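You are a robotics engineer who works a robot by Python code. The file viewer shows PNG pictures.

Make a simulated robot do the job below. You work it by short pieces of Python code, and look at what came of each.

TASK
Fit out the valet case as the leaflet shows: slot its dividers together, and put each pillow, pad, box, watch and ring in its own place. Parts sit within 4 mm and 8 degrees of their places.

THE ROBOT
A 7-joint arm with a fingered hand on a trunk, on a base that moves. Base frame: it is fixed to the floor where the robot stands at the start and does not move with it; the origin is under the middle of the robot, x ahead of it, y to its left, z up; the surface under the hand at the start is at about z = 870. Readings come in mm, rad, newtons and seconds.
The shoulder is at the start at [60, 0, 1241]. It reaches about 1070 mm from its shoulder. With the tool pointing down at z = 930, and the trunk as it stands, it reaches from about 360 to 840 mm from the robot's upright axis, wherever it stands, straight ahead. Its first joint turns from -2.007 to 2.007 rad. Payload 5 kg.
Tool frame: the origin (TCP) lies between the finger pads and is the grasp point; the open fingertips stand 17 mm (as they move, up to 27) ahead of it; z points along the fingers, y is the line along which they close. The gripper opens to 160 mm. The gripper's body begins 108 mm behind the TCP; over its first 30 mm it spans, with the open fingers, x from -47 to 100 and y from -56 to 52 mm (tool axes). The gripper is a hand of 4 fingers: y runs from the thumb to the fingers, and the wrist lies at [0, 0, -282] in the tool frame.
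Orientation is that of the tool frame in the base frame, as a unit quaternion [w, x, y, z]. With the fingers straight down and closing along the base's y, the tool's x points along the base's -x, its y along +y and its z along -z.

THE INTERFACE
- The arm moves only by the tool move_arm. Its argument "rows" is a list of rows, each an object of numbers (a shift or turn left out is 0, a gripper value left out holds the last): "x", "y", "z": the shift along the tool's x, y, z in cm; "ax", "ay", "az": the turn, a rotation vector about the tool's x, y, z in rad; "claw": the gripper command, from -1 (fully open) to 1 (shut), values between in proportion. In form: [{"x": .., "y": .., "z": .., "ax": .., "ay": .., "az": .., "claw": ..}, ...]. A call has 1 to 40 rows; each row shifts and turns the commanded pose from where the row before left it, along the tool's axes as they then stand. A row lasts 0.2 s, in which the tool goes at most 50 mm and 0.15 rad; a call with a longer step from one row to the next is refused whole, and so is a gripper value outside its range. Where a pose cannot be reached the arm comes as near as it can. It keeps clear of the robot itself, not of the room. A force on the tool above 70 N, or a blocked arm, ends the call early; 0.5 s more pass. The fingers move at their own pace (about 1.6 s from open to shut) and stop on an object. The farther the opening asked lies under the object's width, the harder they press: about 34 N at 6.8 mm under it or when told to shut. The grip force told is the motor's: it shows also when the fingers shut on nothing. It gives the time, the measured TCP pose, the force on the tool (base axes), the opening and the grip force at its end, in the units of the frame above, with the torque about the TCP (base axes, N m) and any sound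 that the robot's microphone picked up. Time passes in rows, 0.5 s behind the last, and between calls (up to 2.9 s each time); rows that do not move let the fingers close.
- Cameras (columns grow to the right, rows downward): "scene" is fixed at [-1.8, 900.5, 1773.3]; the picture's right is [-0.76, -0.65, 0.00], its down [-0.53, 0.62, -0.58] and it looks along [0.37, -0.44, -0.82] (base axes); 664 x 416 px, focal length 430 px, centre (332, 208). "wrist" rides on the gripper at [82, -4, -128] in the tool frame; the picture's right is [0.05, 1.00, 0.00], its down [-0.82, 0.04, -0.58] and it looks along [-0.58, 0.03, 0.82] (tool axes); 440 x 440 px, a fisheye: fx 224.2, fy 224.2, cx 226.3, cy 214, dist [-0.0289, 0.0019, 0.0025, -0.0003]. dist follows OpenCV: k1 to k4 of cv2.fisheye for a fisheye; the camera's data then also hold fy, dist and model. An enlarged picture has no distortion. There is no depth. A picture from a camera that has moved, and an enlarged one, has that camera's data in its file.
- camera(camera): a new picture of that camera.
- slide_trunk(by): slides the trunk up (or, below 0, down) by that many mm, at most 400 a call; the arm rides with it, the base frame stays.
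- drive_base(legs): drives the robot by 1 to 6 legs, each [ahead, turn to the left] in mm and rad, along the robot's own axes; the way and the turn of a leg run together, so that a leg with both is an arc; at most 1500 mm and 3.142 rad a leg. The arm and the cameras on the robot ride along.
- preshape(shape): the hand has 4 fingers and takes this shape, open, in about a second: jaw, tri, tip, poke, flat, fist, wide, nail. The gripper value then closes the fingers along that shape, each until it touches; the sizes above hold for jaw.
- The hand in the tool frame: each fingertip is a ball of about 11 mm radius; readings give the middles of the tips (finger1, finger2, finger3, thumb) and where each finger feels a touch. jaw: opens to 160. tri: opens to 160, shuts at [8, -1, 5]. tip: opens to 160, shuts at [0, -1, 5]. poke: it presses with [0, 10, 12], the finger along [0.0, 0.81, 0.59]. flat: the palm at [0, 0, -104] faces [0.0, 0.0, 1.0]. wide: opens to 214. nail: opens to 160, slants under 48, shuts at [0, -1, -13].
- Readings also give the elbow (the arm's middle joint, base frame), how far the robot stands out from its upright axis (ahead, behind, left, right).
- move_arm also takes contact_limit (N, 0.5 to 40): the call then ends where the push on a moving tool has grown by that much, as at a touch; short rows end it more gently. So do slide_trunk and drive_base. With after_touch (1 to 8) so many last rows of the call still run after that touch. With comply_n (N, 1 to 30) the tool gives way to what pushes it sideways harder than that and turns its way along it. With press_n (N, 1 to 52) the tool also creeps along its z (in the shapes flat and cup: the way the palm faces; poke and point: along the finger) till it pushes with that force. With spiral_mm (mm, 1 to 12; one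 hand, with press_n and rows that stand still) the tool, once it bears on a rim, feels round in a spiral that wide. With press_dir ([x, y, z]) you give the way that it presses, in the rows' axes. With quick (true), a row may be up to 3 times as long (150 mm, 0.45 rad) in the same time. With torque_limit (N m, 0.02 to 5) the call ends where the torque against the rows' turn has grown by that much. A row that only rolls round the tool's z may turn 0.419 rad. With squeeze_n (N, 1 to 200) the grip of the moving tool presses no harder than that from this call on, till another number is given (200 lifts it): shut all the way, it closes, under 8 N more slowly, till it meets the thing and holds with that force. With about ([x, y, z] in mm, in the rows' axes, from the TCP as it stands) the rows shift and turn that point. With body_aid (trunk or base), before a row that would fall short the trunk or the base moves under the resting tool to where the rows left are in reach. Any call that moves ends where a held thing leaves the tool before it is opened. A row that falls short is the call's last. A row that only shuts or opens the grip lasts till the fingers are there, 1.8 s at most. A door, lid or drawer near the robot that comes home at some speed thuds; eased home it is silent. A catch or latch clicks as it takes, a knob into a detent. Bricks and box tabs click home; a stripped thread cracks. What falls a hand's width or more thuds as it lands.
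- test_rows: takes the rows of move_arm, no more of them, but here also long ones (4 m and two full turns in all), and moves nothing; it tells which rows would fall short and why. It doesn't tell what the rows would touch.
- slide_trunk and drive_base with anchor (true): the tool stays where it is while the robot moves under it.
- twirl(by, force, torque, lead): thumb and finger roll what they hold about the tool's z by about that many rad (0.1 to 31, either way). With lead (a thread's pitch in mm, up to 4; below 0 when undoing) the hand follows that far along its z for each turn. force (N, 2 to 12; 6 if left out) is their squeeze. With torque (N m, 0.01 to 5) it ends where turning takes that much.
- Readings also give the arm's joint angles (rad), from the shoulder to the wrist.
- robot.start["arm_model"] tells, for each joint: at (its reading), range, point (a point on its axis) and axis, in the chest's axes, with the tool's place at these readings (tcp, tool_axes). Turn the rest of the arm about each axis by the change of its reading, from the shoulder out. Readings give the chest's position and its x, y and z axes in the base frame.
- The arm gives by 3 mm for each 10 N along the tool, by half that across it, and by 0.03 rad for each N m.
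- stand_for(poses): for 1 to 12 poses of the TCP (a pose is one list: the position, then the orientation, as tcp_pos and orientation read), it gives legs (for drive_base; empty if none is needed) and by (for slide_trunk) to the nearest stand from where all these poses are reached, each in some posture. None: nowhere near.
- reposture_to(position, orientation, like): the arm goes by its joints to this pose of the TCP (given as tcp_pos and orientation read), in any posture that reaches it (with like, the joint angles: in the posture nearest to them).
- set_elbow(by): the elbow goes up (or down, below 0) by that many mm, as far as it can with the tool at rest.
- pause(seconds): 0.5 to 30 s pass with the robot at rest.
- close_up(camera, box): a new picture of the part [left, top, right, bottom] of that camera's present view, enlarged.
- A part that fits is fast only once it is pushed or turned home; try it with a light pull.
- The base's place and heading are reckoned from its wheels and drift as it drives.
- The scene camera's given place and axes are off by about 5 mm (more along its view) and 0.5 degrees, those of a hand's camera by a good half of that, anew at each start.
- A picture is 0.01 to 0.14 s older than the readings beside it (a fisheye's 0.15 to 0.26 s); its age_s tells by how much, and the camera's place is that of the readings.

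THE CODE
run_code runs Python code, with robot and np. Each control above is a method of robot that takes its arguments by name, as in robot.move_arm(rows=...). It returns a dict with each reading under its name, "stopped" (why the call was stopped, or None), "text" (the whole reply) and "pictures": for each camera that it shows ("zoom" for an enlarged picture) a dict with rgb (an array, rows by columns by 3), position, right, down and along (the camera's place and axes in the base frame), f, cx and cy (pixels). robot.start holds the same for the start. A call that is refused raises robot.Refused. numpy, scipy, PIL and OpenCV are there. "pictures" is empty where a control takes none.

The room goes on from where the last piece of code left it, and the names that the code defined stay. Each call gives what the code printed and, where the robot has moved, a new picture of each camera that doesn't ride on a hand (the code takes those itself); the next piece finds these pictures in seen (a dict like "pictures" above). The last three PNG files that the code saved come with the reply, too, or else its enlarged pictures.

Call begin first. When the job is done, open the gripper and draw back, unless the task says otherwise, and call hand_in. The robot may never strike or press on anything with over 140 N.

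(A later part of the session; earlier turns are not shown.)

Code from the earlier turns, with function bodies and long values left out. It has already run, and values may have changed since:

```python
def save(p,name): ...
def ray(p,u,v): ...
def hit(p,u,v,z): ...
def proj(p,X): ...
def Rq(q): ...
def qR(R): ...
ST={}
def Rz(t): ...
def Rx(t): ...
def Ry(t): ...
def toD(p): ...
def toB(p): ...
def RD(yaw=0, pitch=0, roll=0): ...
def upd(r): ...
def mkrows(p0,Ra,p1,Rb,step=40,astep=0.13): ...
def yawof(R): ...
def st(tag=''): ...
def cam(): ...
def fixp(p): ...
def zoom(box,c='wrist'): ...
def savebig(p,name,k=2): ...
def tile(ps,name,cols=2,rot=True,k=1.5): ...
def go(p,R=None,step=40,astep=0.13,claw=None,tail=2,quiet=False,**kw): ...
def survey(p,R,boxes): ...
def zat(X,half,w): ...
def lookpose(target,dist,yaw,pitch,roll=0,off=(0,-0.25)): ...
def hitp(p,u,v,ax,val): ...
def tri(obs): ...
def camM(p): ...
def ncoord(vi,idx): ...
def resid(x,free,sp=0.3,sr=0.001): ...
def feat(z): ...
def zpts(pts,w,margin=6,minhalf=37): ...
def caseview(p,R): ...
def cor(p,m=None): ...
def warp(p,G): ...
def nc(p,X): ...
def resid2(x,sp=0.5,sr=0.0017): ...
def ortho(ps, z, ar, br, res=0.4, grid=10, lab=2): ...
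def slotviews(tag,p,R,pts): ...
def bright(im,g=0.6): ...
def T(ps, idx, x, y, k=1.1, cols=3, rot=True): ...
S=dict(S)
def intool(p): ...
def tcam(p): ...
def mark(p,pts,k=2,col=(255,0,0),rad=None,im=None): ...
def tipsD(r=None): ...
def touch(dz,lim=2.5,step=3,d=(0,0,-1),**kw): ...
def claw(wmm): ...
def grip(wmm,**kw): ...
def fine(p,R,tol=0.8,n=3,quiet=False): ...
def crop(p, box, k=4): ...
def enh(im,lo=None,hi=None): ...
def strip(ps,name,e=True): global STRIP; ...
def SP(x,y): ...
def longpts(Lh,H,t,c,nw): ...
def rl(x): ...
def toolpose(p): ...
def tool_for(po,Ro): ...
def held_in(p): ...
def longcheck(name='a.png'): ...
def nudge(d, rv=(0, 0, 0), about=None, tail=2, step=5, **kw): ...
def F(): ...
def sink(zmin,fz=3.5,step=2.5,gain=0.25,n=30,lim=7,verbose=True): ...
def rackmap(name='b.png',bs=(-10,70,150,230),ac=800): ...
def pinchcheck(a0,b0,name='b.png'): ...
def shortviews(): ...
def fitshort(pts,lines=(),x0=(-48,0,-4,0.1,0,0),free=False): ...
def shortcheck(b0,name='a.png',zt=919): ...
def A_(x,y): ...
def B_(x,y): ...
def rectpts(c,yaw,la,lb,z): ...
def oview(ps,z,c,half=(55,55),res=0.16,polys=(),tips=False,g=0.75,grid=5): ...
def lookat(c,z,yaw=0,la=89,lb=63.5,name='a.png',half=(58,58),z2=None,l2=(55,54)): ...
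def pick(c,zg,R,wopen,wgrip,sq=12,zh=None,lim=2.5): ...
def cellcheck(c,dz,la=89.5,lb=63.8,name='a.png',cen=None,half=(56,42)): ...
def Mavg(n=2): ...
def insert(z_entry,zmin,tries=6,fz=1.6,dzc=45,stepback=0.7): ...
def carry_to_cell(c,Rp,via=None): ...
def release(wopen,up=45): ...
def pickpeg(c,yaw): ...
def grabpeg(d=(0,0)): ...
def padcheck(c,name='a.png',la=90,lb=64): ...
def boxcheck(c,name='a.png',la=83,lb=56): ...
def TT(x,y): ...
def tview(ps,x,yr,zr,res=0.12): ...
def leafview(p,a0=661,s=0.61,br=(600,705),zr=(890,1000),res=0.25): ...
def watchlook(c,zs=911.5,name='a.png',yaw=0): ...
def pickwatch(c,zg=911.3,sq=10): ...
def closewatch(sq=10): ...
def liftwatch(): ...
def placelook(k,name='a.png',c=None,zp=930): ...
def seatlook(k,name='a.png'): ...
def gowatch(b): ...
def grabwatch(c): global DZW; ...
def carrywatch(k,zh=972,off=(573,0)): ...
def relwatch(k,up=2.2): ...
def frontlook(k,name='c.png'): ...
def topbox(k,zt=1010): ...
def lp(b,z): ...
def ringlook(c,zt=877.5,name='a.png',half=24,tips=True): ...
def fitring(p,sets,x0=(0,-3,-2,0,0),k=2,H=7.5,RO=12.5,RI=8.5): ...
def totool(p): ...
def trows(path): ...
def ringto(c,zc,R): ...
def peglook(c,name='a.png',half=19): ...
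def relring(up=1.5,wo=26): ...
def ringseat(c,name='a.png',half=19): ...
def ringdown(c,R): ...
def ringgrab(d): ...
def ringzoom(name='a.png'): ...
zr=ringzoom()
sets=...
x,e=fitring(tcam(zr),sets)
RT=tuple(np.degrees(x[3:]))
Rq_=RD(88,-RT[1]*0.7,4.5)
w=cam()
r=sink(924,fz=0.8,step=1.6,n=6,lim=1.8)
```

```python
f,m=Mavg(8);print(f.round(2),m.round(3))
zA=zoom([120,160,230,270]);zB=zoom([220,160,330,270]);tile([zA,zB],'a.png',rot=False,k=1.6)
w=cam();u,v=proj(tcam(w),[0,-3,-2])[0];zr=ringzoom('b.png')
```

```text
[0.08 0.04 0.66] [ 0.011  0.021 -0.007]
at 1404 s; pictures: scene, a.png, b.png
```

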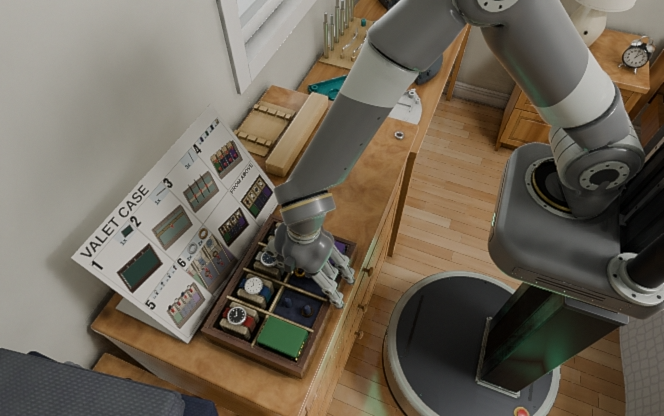

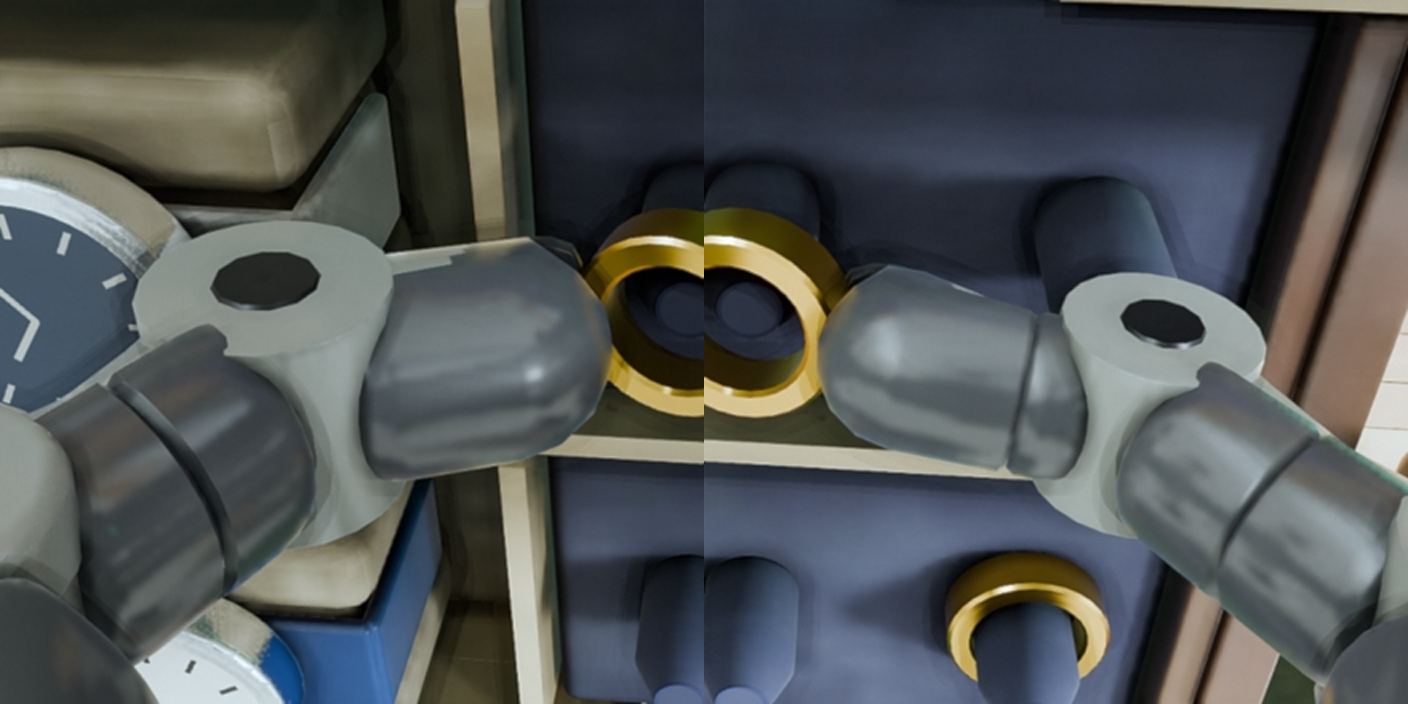

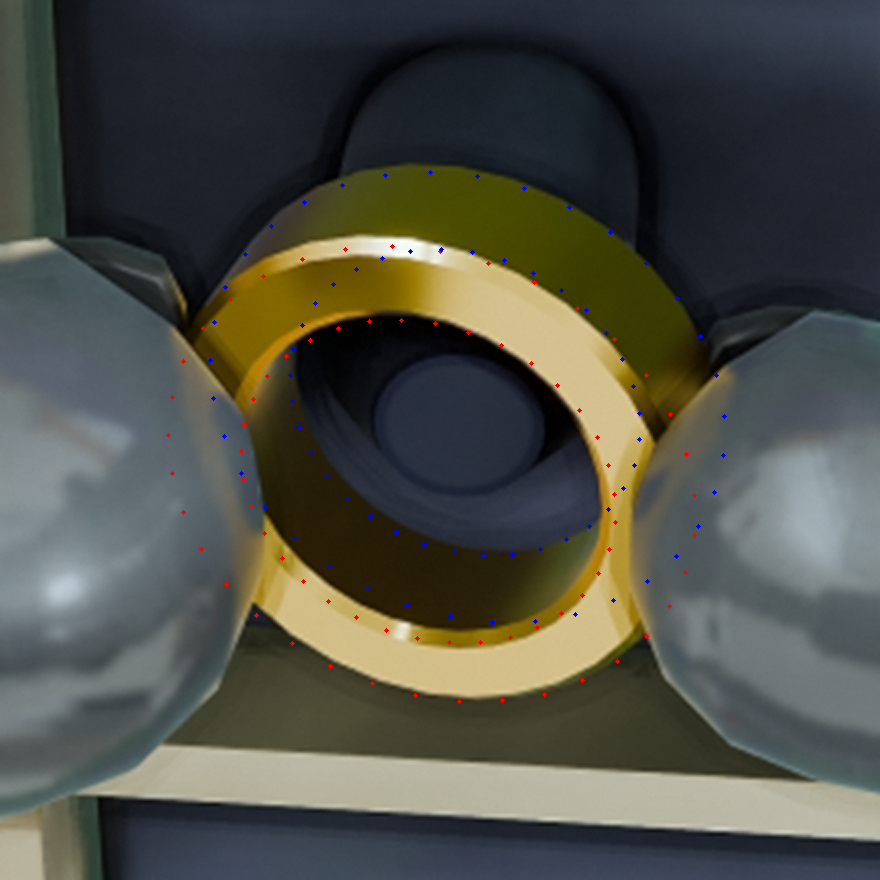

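```python
nudge([0,0,0.4],quiet=True)
r=upd(robot.move_arm(rows=[dict(claw=claw(18)),{},{},dict(claw=claw(22)),{},{},{}]));st();print(r.get('touch'),[l for l in r['text'].split('\n') if 'sound' in l])
zr=ringzoom('b.png')
zz=ringseat((497,493))
```

```text
p [495.6 493.4 932.9] yaw 88.0 z [ 0.078 -0.004 -0.997] F [ 0.1 -0.1  0. ] w 22.3 g 0.0 stop None
None []
at 1407 s; pictures: scene, b.png, a.png
```

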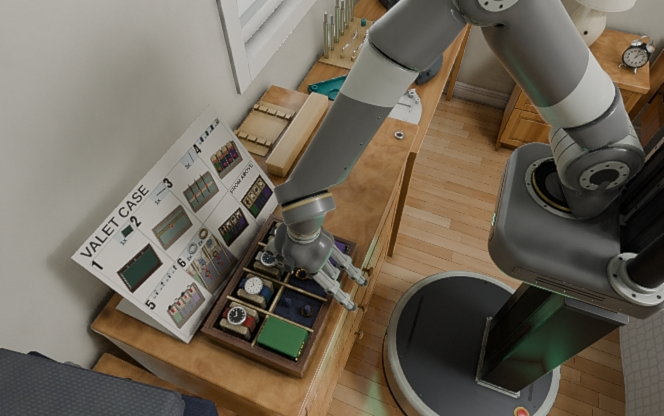

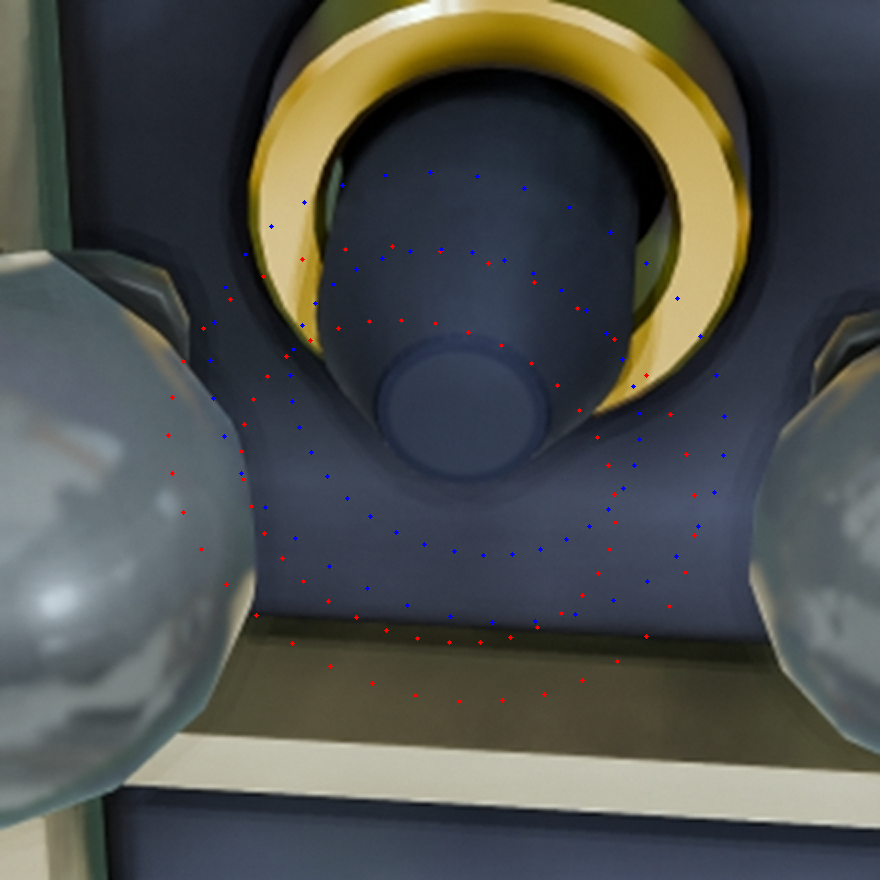

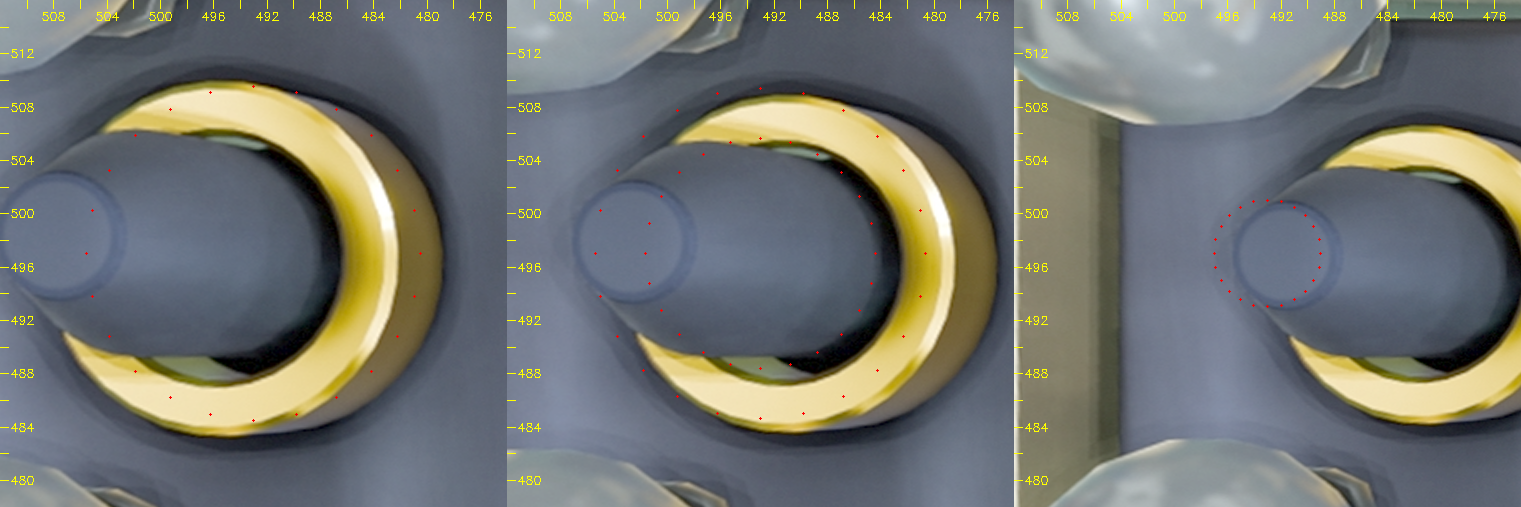

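```python
go(ST['p']+[0,0,25],step=5,quiet=True,tail=0)
go(np.r_[ST['p'][:2],1000],RD(88,0,0),step=15,quiet=True,tail=0)
go([475,380,1000],RD(0,0,0),step=25,astep=0.12,quiet=True,tail=0)
Rr=RD(0,0,0)
go([436,-40,985],Rr,step=35,quiet=True)
r=upd(robot.preshape(shape='nail'))
for wv in (70,46,38): r=grip(wv)
print(r['width'],r['fingertips'])
go([434,-40,930],Rr,step=15,quiet=True);fine([434,-40,905],Rr,tol=1.2)
zz=ringlook((434,-40),zt=878)
w=cam();savebig(w,'b.png',1.6)
```

```text
37.2 [[29.4, 124.0, -14.7], [0.3, 29.0, -10.5], [-29.5, 125.0, -14.9], [-0.3, -32.3, -14.4]]
 p [435.5 -38.2 904.6] yaw -0.2 z [-0.001  0.006 -1.   ] F [-0.2 -0.  -0.2] w 36.9 g 0.1 stop None
tool [435.6 -37.9 904.8] yaw -0.2
at 1425 s; pictures: scene, a.png, b.png
```

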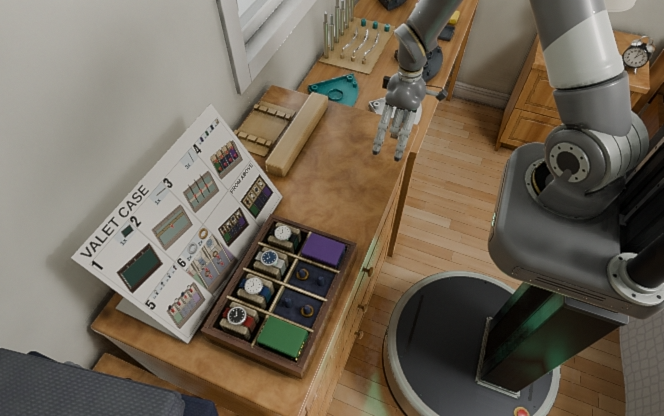

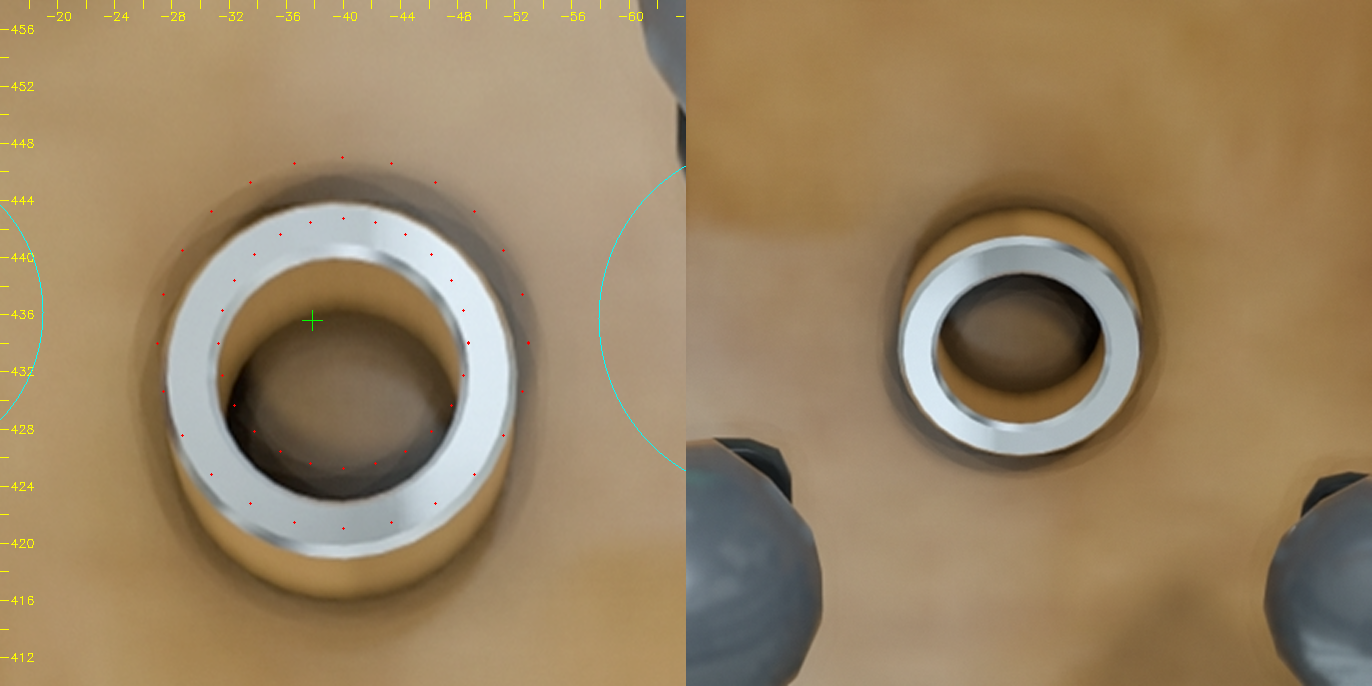

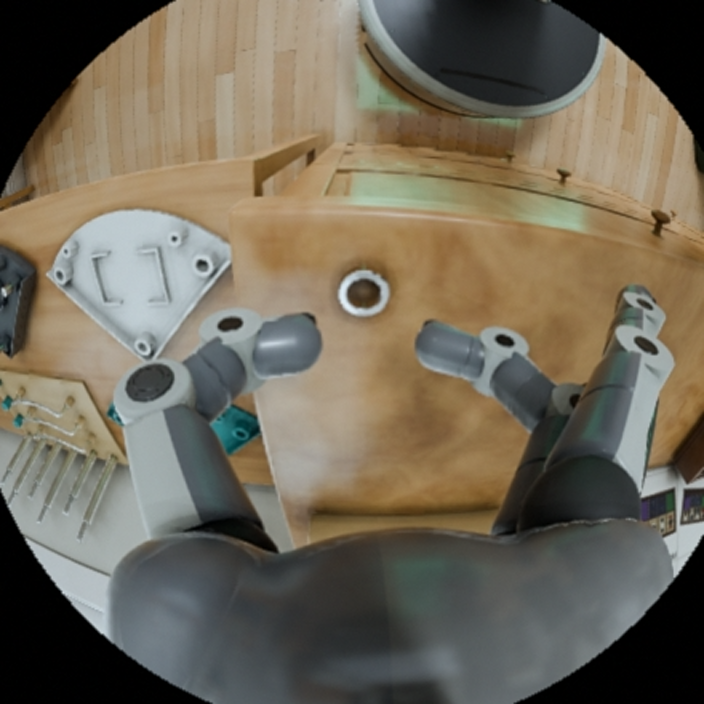

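```python
ok=ringdown((431.3,-39.6),Rr)
zz=ringlook((431.4,-39.9),zt=ST['p'][2]+8.3)
```

```text
p [432.2 -40.7 885.1] yaw -0.3 z [ 0.  0. -1.] F [ 0.2 -0.2 -0.3] w 36.9 g 0.0 stop None
 p [432.6 -39.3 870. ] yaw -0.3 z [ 0.  0. -1.] F [-0.5 -0.3 -0.9] w 37.1 g 0.0 stop stopped in row 10: the force on the tool changed by as much as was asked; the commanded pose now lies on the row's line, as far along as the tool got
 p [432.7 -39.4 870. ] yaw -0.3 z [ 0.  0. -1.] F [0.4 0.1 0. ] w 37.1 g 0.0 stop None
None [[29.4, 124.0, -14.7], [-0.5, 30.0, -11.4], [-29.5, 125.0, -14.9], [-0.3, -32.3, -14.4]]
tool [432.  -39.8 869. ] yaw -0.1
at 1432 s; pictures: scene, a.png
```

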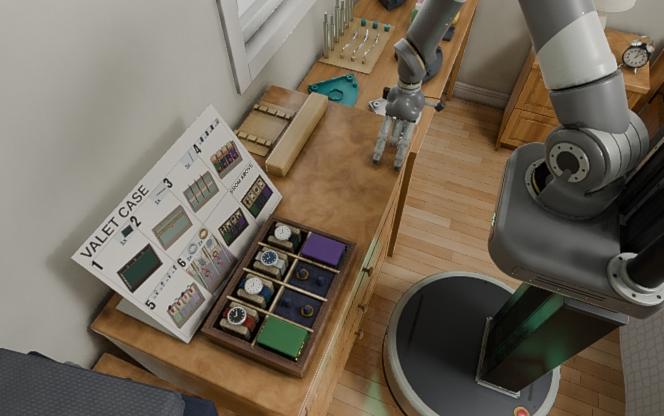

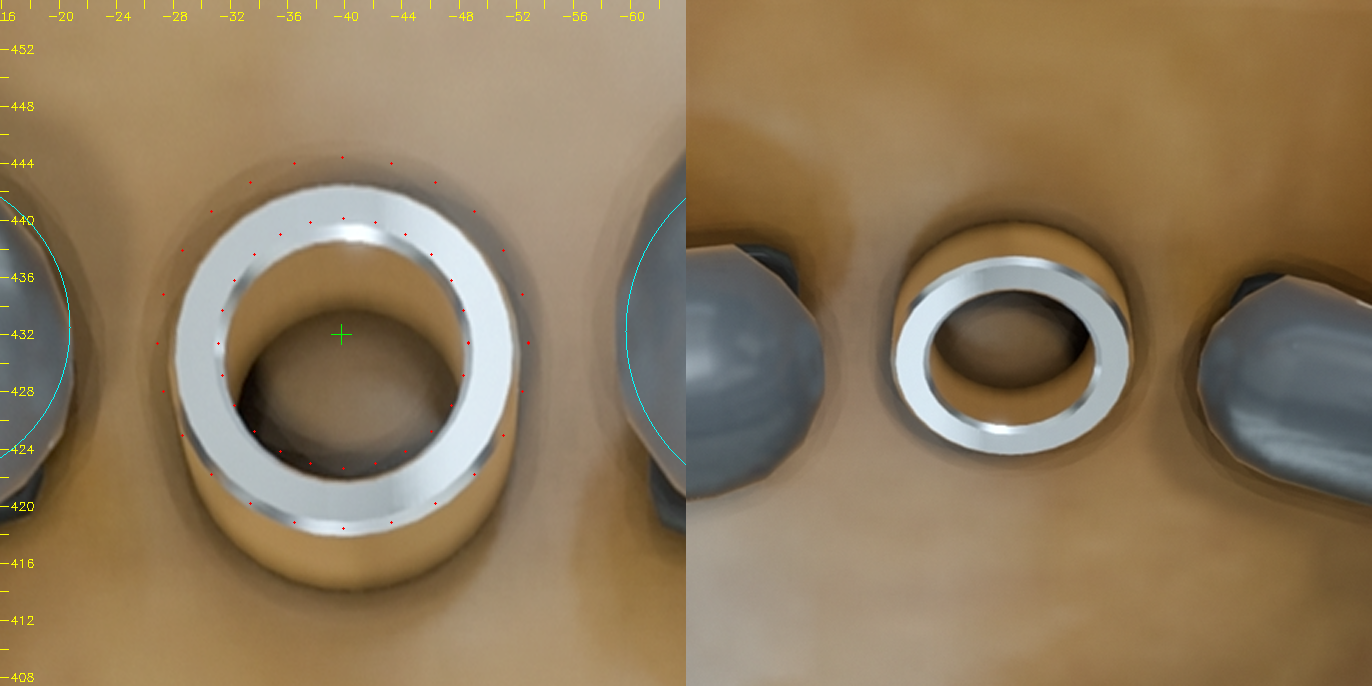

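```python
ringgrab((-1.0,0))
if ST['r'].get('touch') and ST['r']['width']>8:
    nudge([25,10,3],step=5);print(ST['r'].get('touch'))
zr=ringzoom()
```

```text
p [431.4 -38.6 868.7] yaw -0.3 z [ 0.  0. -1.] F [-0.2  0.2  1.5] w 37.4 g 0.1 stop None
[None, [0.7, 22.3, -0.9], None, None]
 p [432.2 -38.2 869.9] yaw -0.2 z [ 0.001  0.004 -1.   ] F [ 0.  -0.1  2.6] w 19.6 g 4.4 stop None
[[29.9, 120.2, -1.2], [-3.4, 10.3, -9.4], [-30.0, 119.4, -0.5], [-2.8, -14.7, -9.7]] [[29.9, 120.5, -10.0], [0.8, 18.4, -11.9], [-30.1, 119.1, -10.9], [0.3, -25.1, -13.8]]
 p [431.  -40.2 883.3] yaw 0.4 z [-0.004  0.001 -1.   ] F [-0.1 -0.  -0.1] w 17.3 g 5.4 stop None
[None, [-3.6, 9.9, -3.2], None, [-4.5, -14.7, -2.6]] [[30.7, 104.2, 0.3], [0.8, 18.4, -11.9], [-30.0, 99.4, 2.1], [0.7, -24.2, -14.0]]
 p [455.4 -29.6 886.6] yaw 0.1 z [-0.004  0.001 -1.   ] F [ 0.   0.1 -0.6] w 17.3 g 4.6 stop None
[None, [-3.7, 9.4, -3.7], None, [-4.1, -14.9, -2.7]]
at 1438 s; pictures: scene, a.png
```

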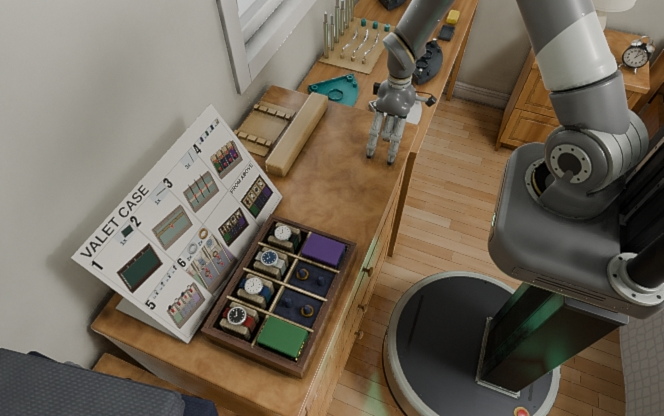

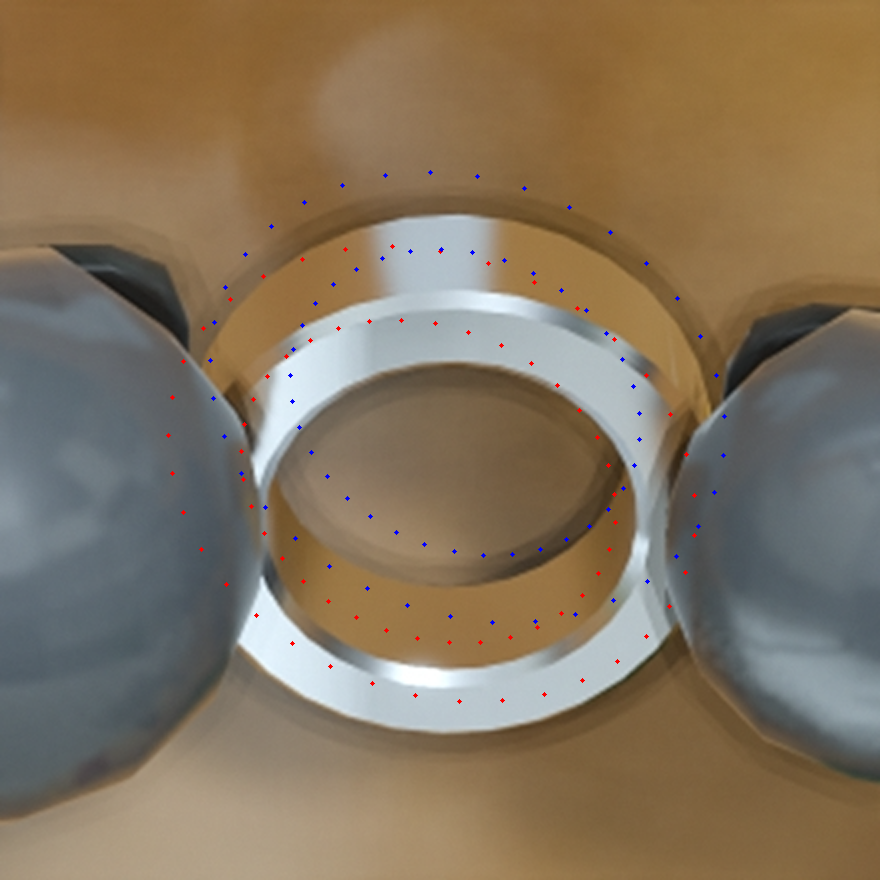

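```python
sets={'ti':[(280,455),(330,400),(400,368),(460,363),(540,383),(610,440),(635,510),(615,590),(550,650),(450,670),(360,652),(290,590)],
'to':[(250,650),(340,710),(450,733),(560,710),(650,650),(280,360),(370,305),(460,292),(560,312),(650,365)],
'bi':[(285,495),(340,552),(400,578),(460,586),(550,565),(615,500)],
'bo':[(230,330),(320,248),(440,214),(550,230),(640,290),(695,375)]}
x,e=fitring(tcam(zr),sets,RO=12.3);print(x[:3].round(2),np.degrees(x[3:]).round(1),e)
RC=x[:3].copy();RT=tuple(np.degrees(x[3:]))
go(ST['p']+[0,0,25],step=5,quiet=True,tail=0);go(np.r_[ST['p'][:2],990],step=10,quiet=True);print(ST['r'].get('touch'))
go([475,380,992],RD(20,0,0),step=18,astep=0.08,quiet=True,tail=0)
Rq_=RD(88,-RT[1]*0.7,1.5)
go(ringto((497,563.5),990,Rq_),Rq_,step=15,astep=0.08);print(ST['r'].get('touch'),ST['r']['joint angles'])
go(ringto((497,563.5),960,Rq_),Rq_,step=8,quiet=True)
fine(ringto((497,563.5),950,Rq_),Rq_,tol=1.3);print(tipsD().round(0))
r=touch(9,lim=1.4,step=2);r=upd(robot.move_arm(rows=[{},{}]));st();print(r.get('touch'))
zz=peglook((497,564))
```

```text
[-3.43 -2.26 -0.24] [-0.3 -1.5] 1.7592415277429494
[None, [-3.8, 10.6, -3.5], None, [-4.0, -15.1, -3.0]]
 p [492.2 556.9 990.7] yaw 88.0 z [ 0.028 -0.019 -0.999] F [-0.2  0.4 -0.3] w 16.4 g 4.9 stop None
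[None, [-3.3, 10.7, -3.6], None, [-4.8, -14.5, -2.3]] [-0.314, 0.634, 0.408, 1.829, -0.628, 0.873, -2.37]
 p [494.9 560.5 949. ] yaw 88.0 z [ 0.027 -0.02  -0.999] F [ 0.5  0.1 -0.3] w 16.4 g 5.0 stop None
[[394. 534. 945.]
 [478. 561. 959.]
 [397. 594. 944.]
 [517. 561. 964.]]
 p [494.7 561.3 939.3] yaw 88.0 z [ 0.027 -0.02  -0.999] F [ 0.   0.1 -0.2] w 16.4 g 5.5 stop None
[None, [-3.7, 10.3, -3.4], None, [-4.1, -15.0, -2.0]]
ring centre [496.8 565.  941.2]
at 1456 s; pictures: scene, a.png
```

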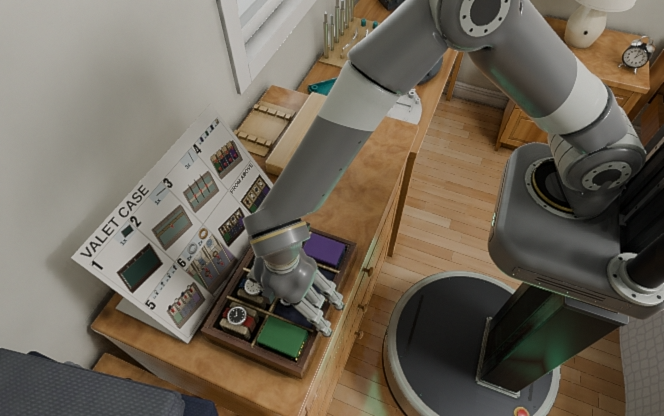

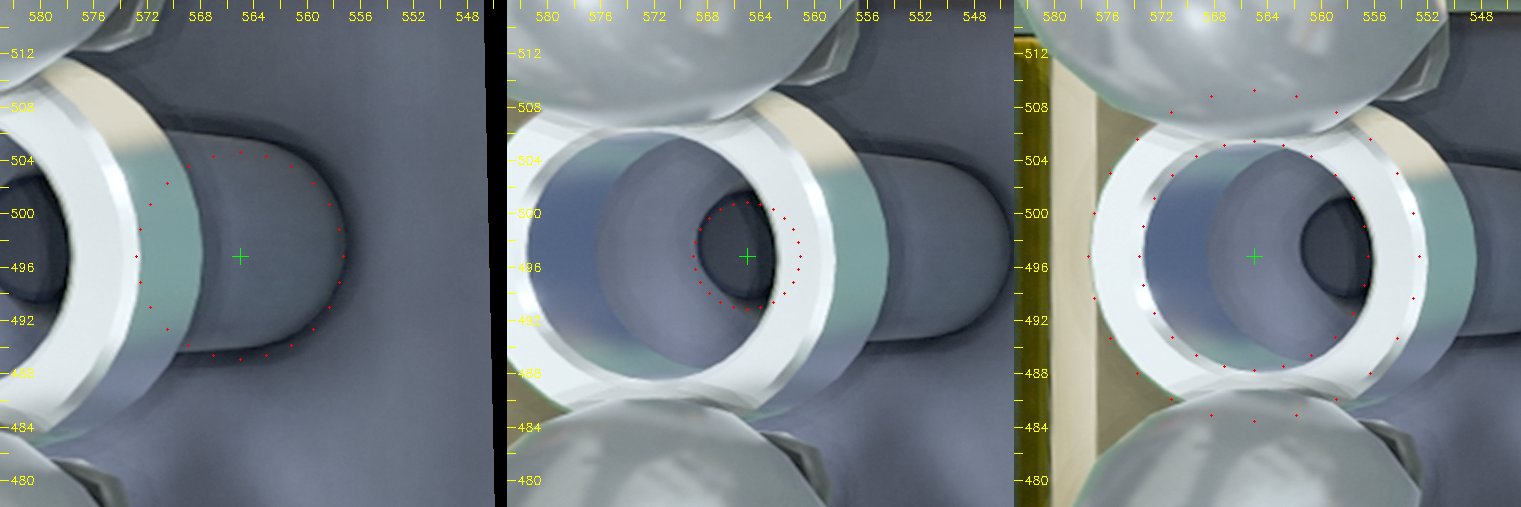

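```python
nudge([0.7,0,0],quiet=True)
r=sink(924,fz=0.5,step=1.7,n=9,lim=1.5)
st();print(r.get('touch'),toD(r['moment']))
zz=peglook((497,564))
```

```text
[494.5 561.2 939.1] [ 0.3 -0.4 -0.3] [-0.01  0.01 -0.01] 16.4 
[495.5 560.7 937.7] [-0.5  0.3 -0.1] [-0.   -0.01  0.  ] 16.4 
[496.8 560.2 935.2] [ 0.2  0.1 -0.2] [-0.02 -0.    0.02] 16.9 
[495.  559.4 934.5] [ 0.1 -0.1 -0.4] [ 0.    0.   -0.03] 16.9 
[496.8 559.9 931.6] [ 0.1 -0.4 -0.2] [-0.01  0.    0.  ] 16.6 
[497.3 560.3 929.2] [-0.3 -0.5  0.6] [0.01 0.03 0.03] 16.6 
 p [497.3 560.3 929.2] yaw 88.0 z [ 0.027 -0.02  -0.999] F [-0.3 -0.5  0.6] w 16.6 g 4.4 stop None
[None, [-3.9, 9.4, -2.7], None, [-3.9, -15.8, -1.3]] [0.009 0.029 0.03 ]
ring centre [498.7 564.3 931. ]
at 1463 s; pictures: scene, a.png
```

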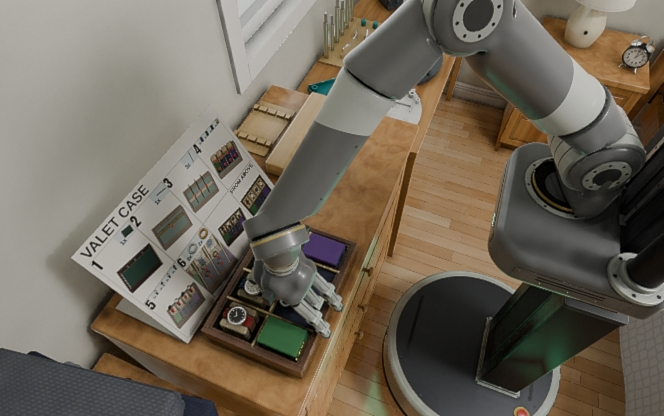

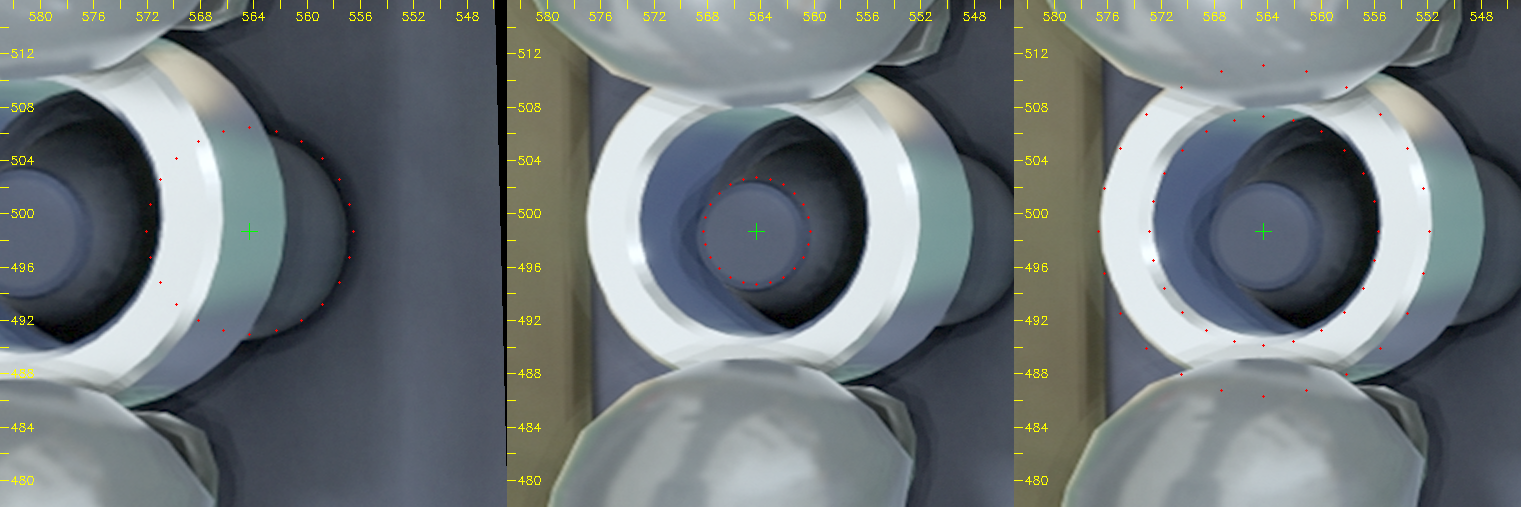

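```python
nudge([-0.8,0,0.8],quiet=True)
r=upd(robot.move_arm(rows=[dict(claw=claw(19)),{},{},dict(claw=claw(23)),{},{},{}]));st();print(r.get('touch'))
go(ST['p']+[0,0,35],step=5,tail=2)
zz=ringseat((497.5,564))
w=cam();savebig(w,'b.png',1.6)
```

```text
p [495.5 559.9 931.2] yaw 88.0 z [ 0.027 -0.02  -0.999] F [-0.1 -0.1 -0. ] w 23.4 g 0.0 stop None
None
 p [494.1 559.2 966.8] yaw 88.0 z [ 0.027 -0.02  -0.999] F [-0.   0.1  0.1] w 23.4 g 0.1 stop None
at 1468 s; pictures: scene, a.png, b.png
```

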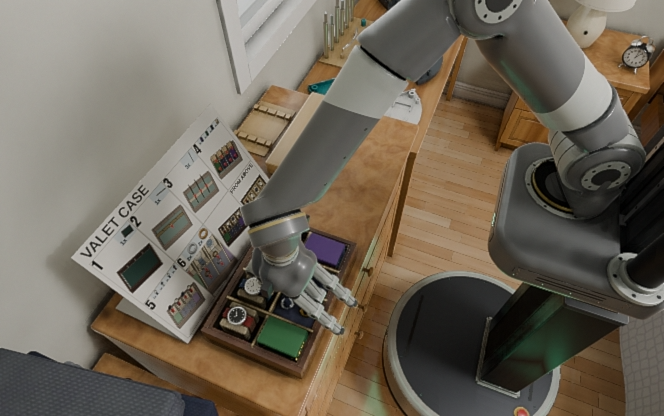

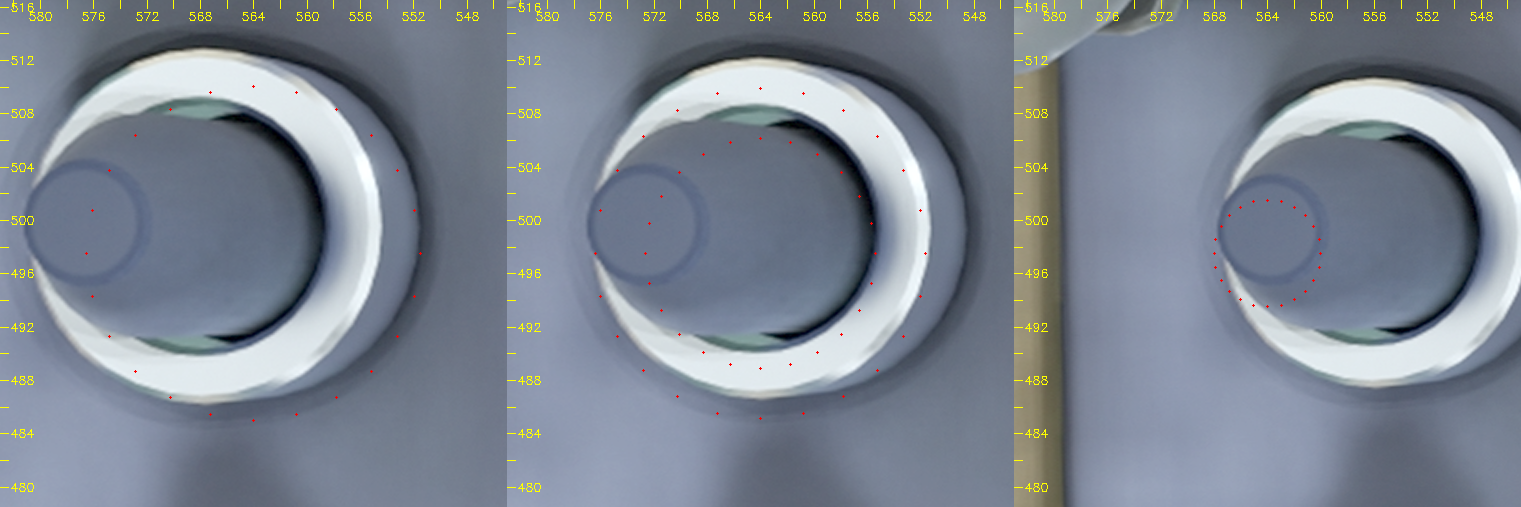

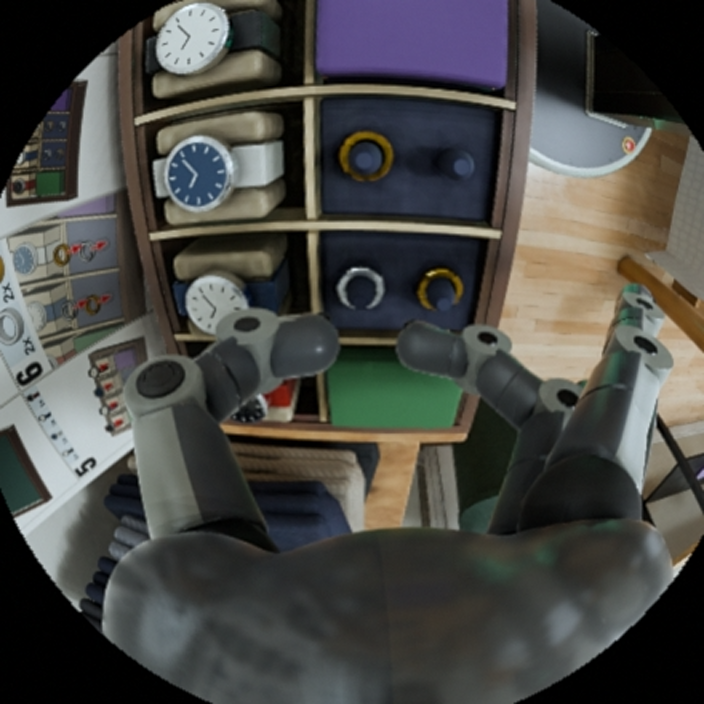

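```python
go(np.r_[ST['p'][:2],1010],RD(88,0,0),step=15,quiet=True,tail=0)
go([490,330,1020],RD(0,0,0),step=25,astep=0.12,quiet=True,tail=0)
upd(robot.preshape(shape='jaw'))
go([600,190,1030],RD(-45,0,0),step=30,quiet=True,tail=0)
go([740,190,1010],RD(-90,0,0),step=25,tail=3)
w1=cam();z1=zpts(rectpts((770,230),0,220,170,880),cor(w1),minhalf=20)
go([700,170,1030],RD(-45,0,0),step=25,quiet=True,tail=0)
go([750,170,1020],RD(0,0,0),step=25,tail=3)
w2=cam();z2=zpts(rectpts((770,230),0,220,170,880),cor(w2),minhalf=20)
ims=[oview([p],871,(770,235),(135,105),res=0.3,g=0.8,grid=10) for p in (z1,z2)]
tile(ims,'a.png',rot=False,k=1)
tile([w1,w2],'b.png',k=1.7)
```

```text
p [ 738.9  189.3 1009.1] yaw -90.0 z [ 0.003 -0.    -1.   ] F [ 0.5 -0.2  0.3] w 159.4 g 0.2 stop None
 p [ 750.7  171.3 1021.9] yaw -0.3 z [ 0.002 -0.    -1.   ] F [ 0.2 -0.1  0.3] w 159.4 g 0.0 stop None
at 1481 s; pictures: scene, a.png, b.png
```

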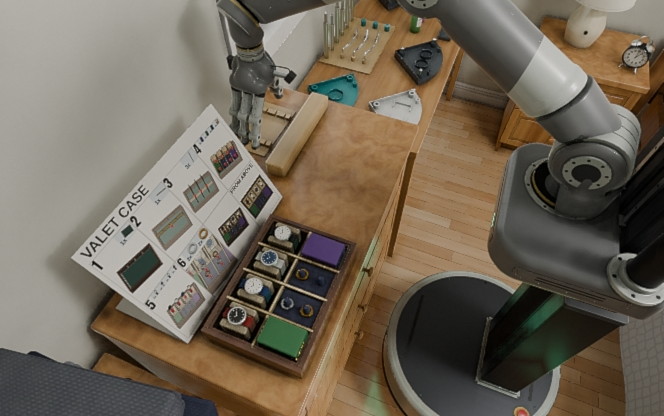

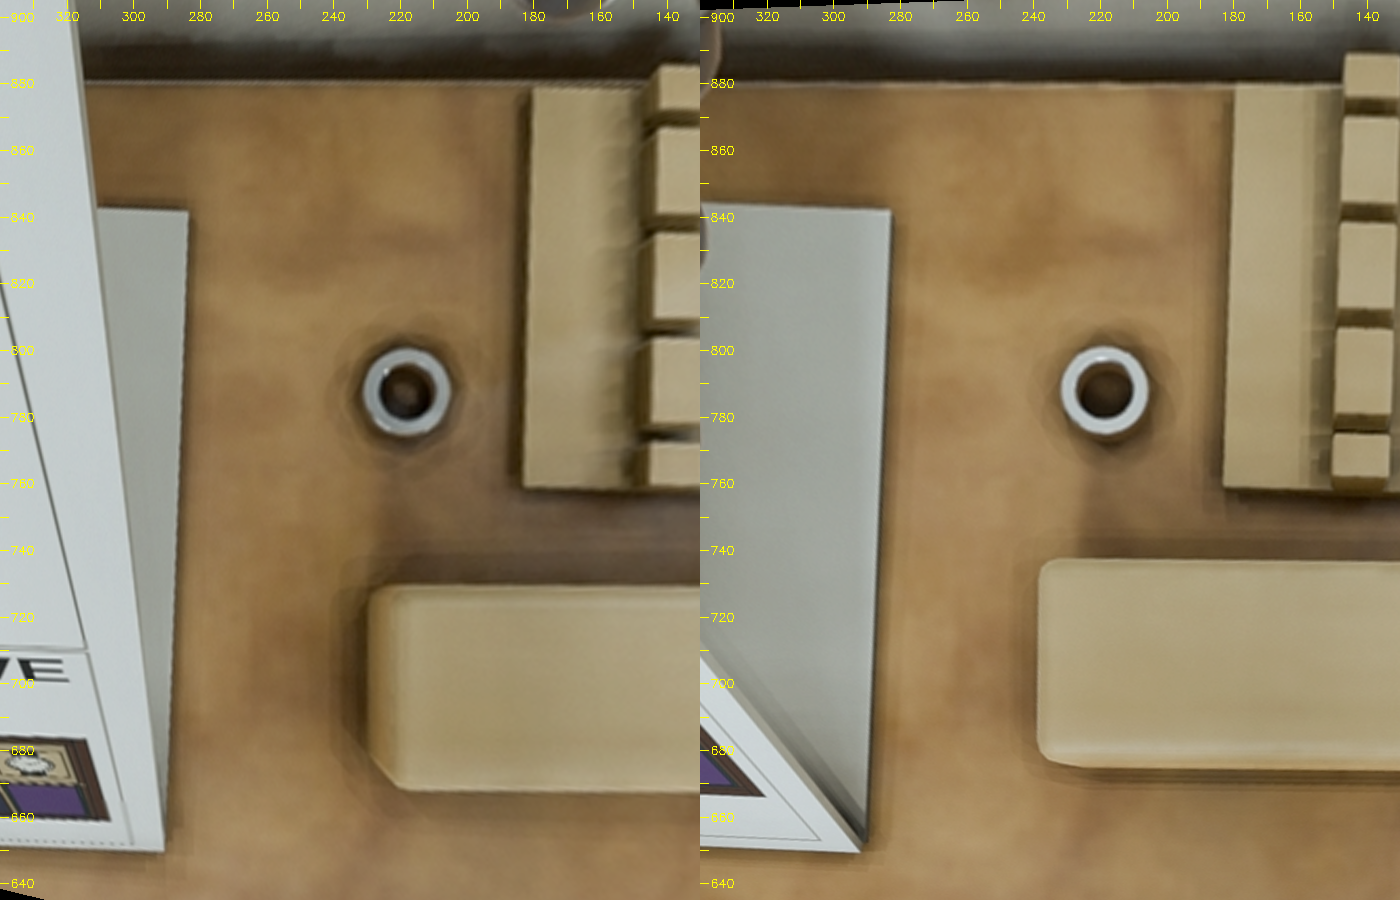

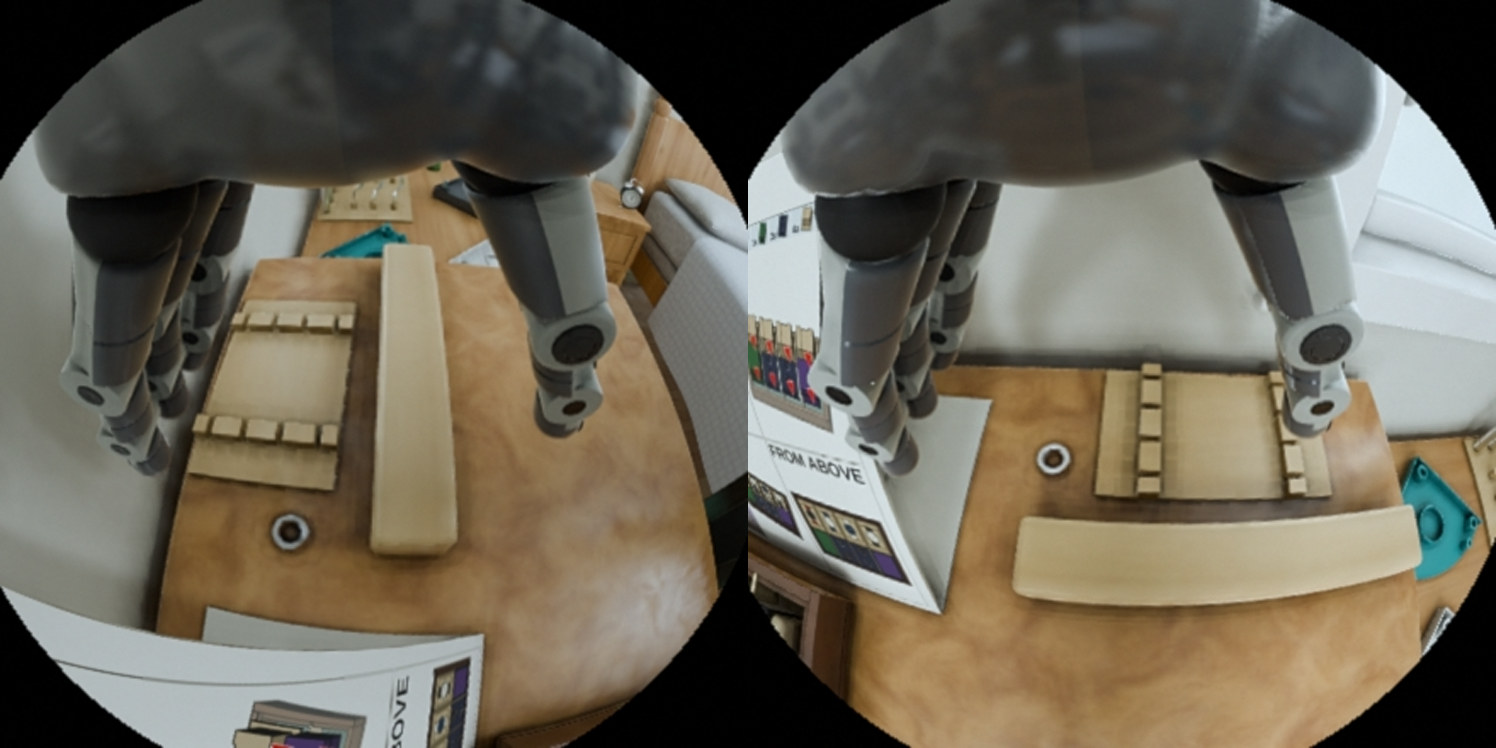

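```python
go([600,150,1030],RD(0,0,0),step=30,quiet=True,tail=0)
go([530,170,1000],RD(-130,0,0),step=30,quiet=True)
r=upd(robot.preshape(shape='poke'));r=upd(robot.move_arm(rows=[{},{},{}]));print(r['width'],r['fingertips'],r['shape'])
w=cam();savebig(w,'a.png',2)
uv=proj(S,ST['p']+[0,0,50])[0];zs=zoom([uv[0]-65,uv[1]-65,uv[0]+65,uv[1]+55],'scene');savebig(zs,'b.png',1.6)
```

```text
0.2 [[29.7, 13.9, -39.1], [-0.5, 14.1, -40.9], [-30.6, 14.2, -39.1], [0.6, 0.0, 4.0]] poke
at 1489 s; pictures: scene, a.png, b.png
```

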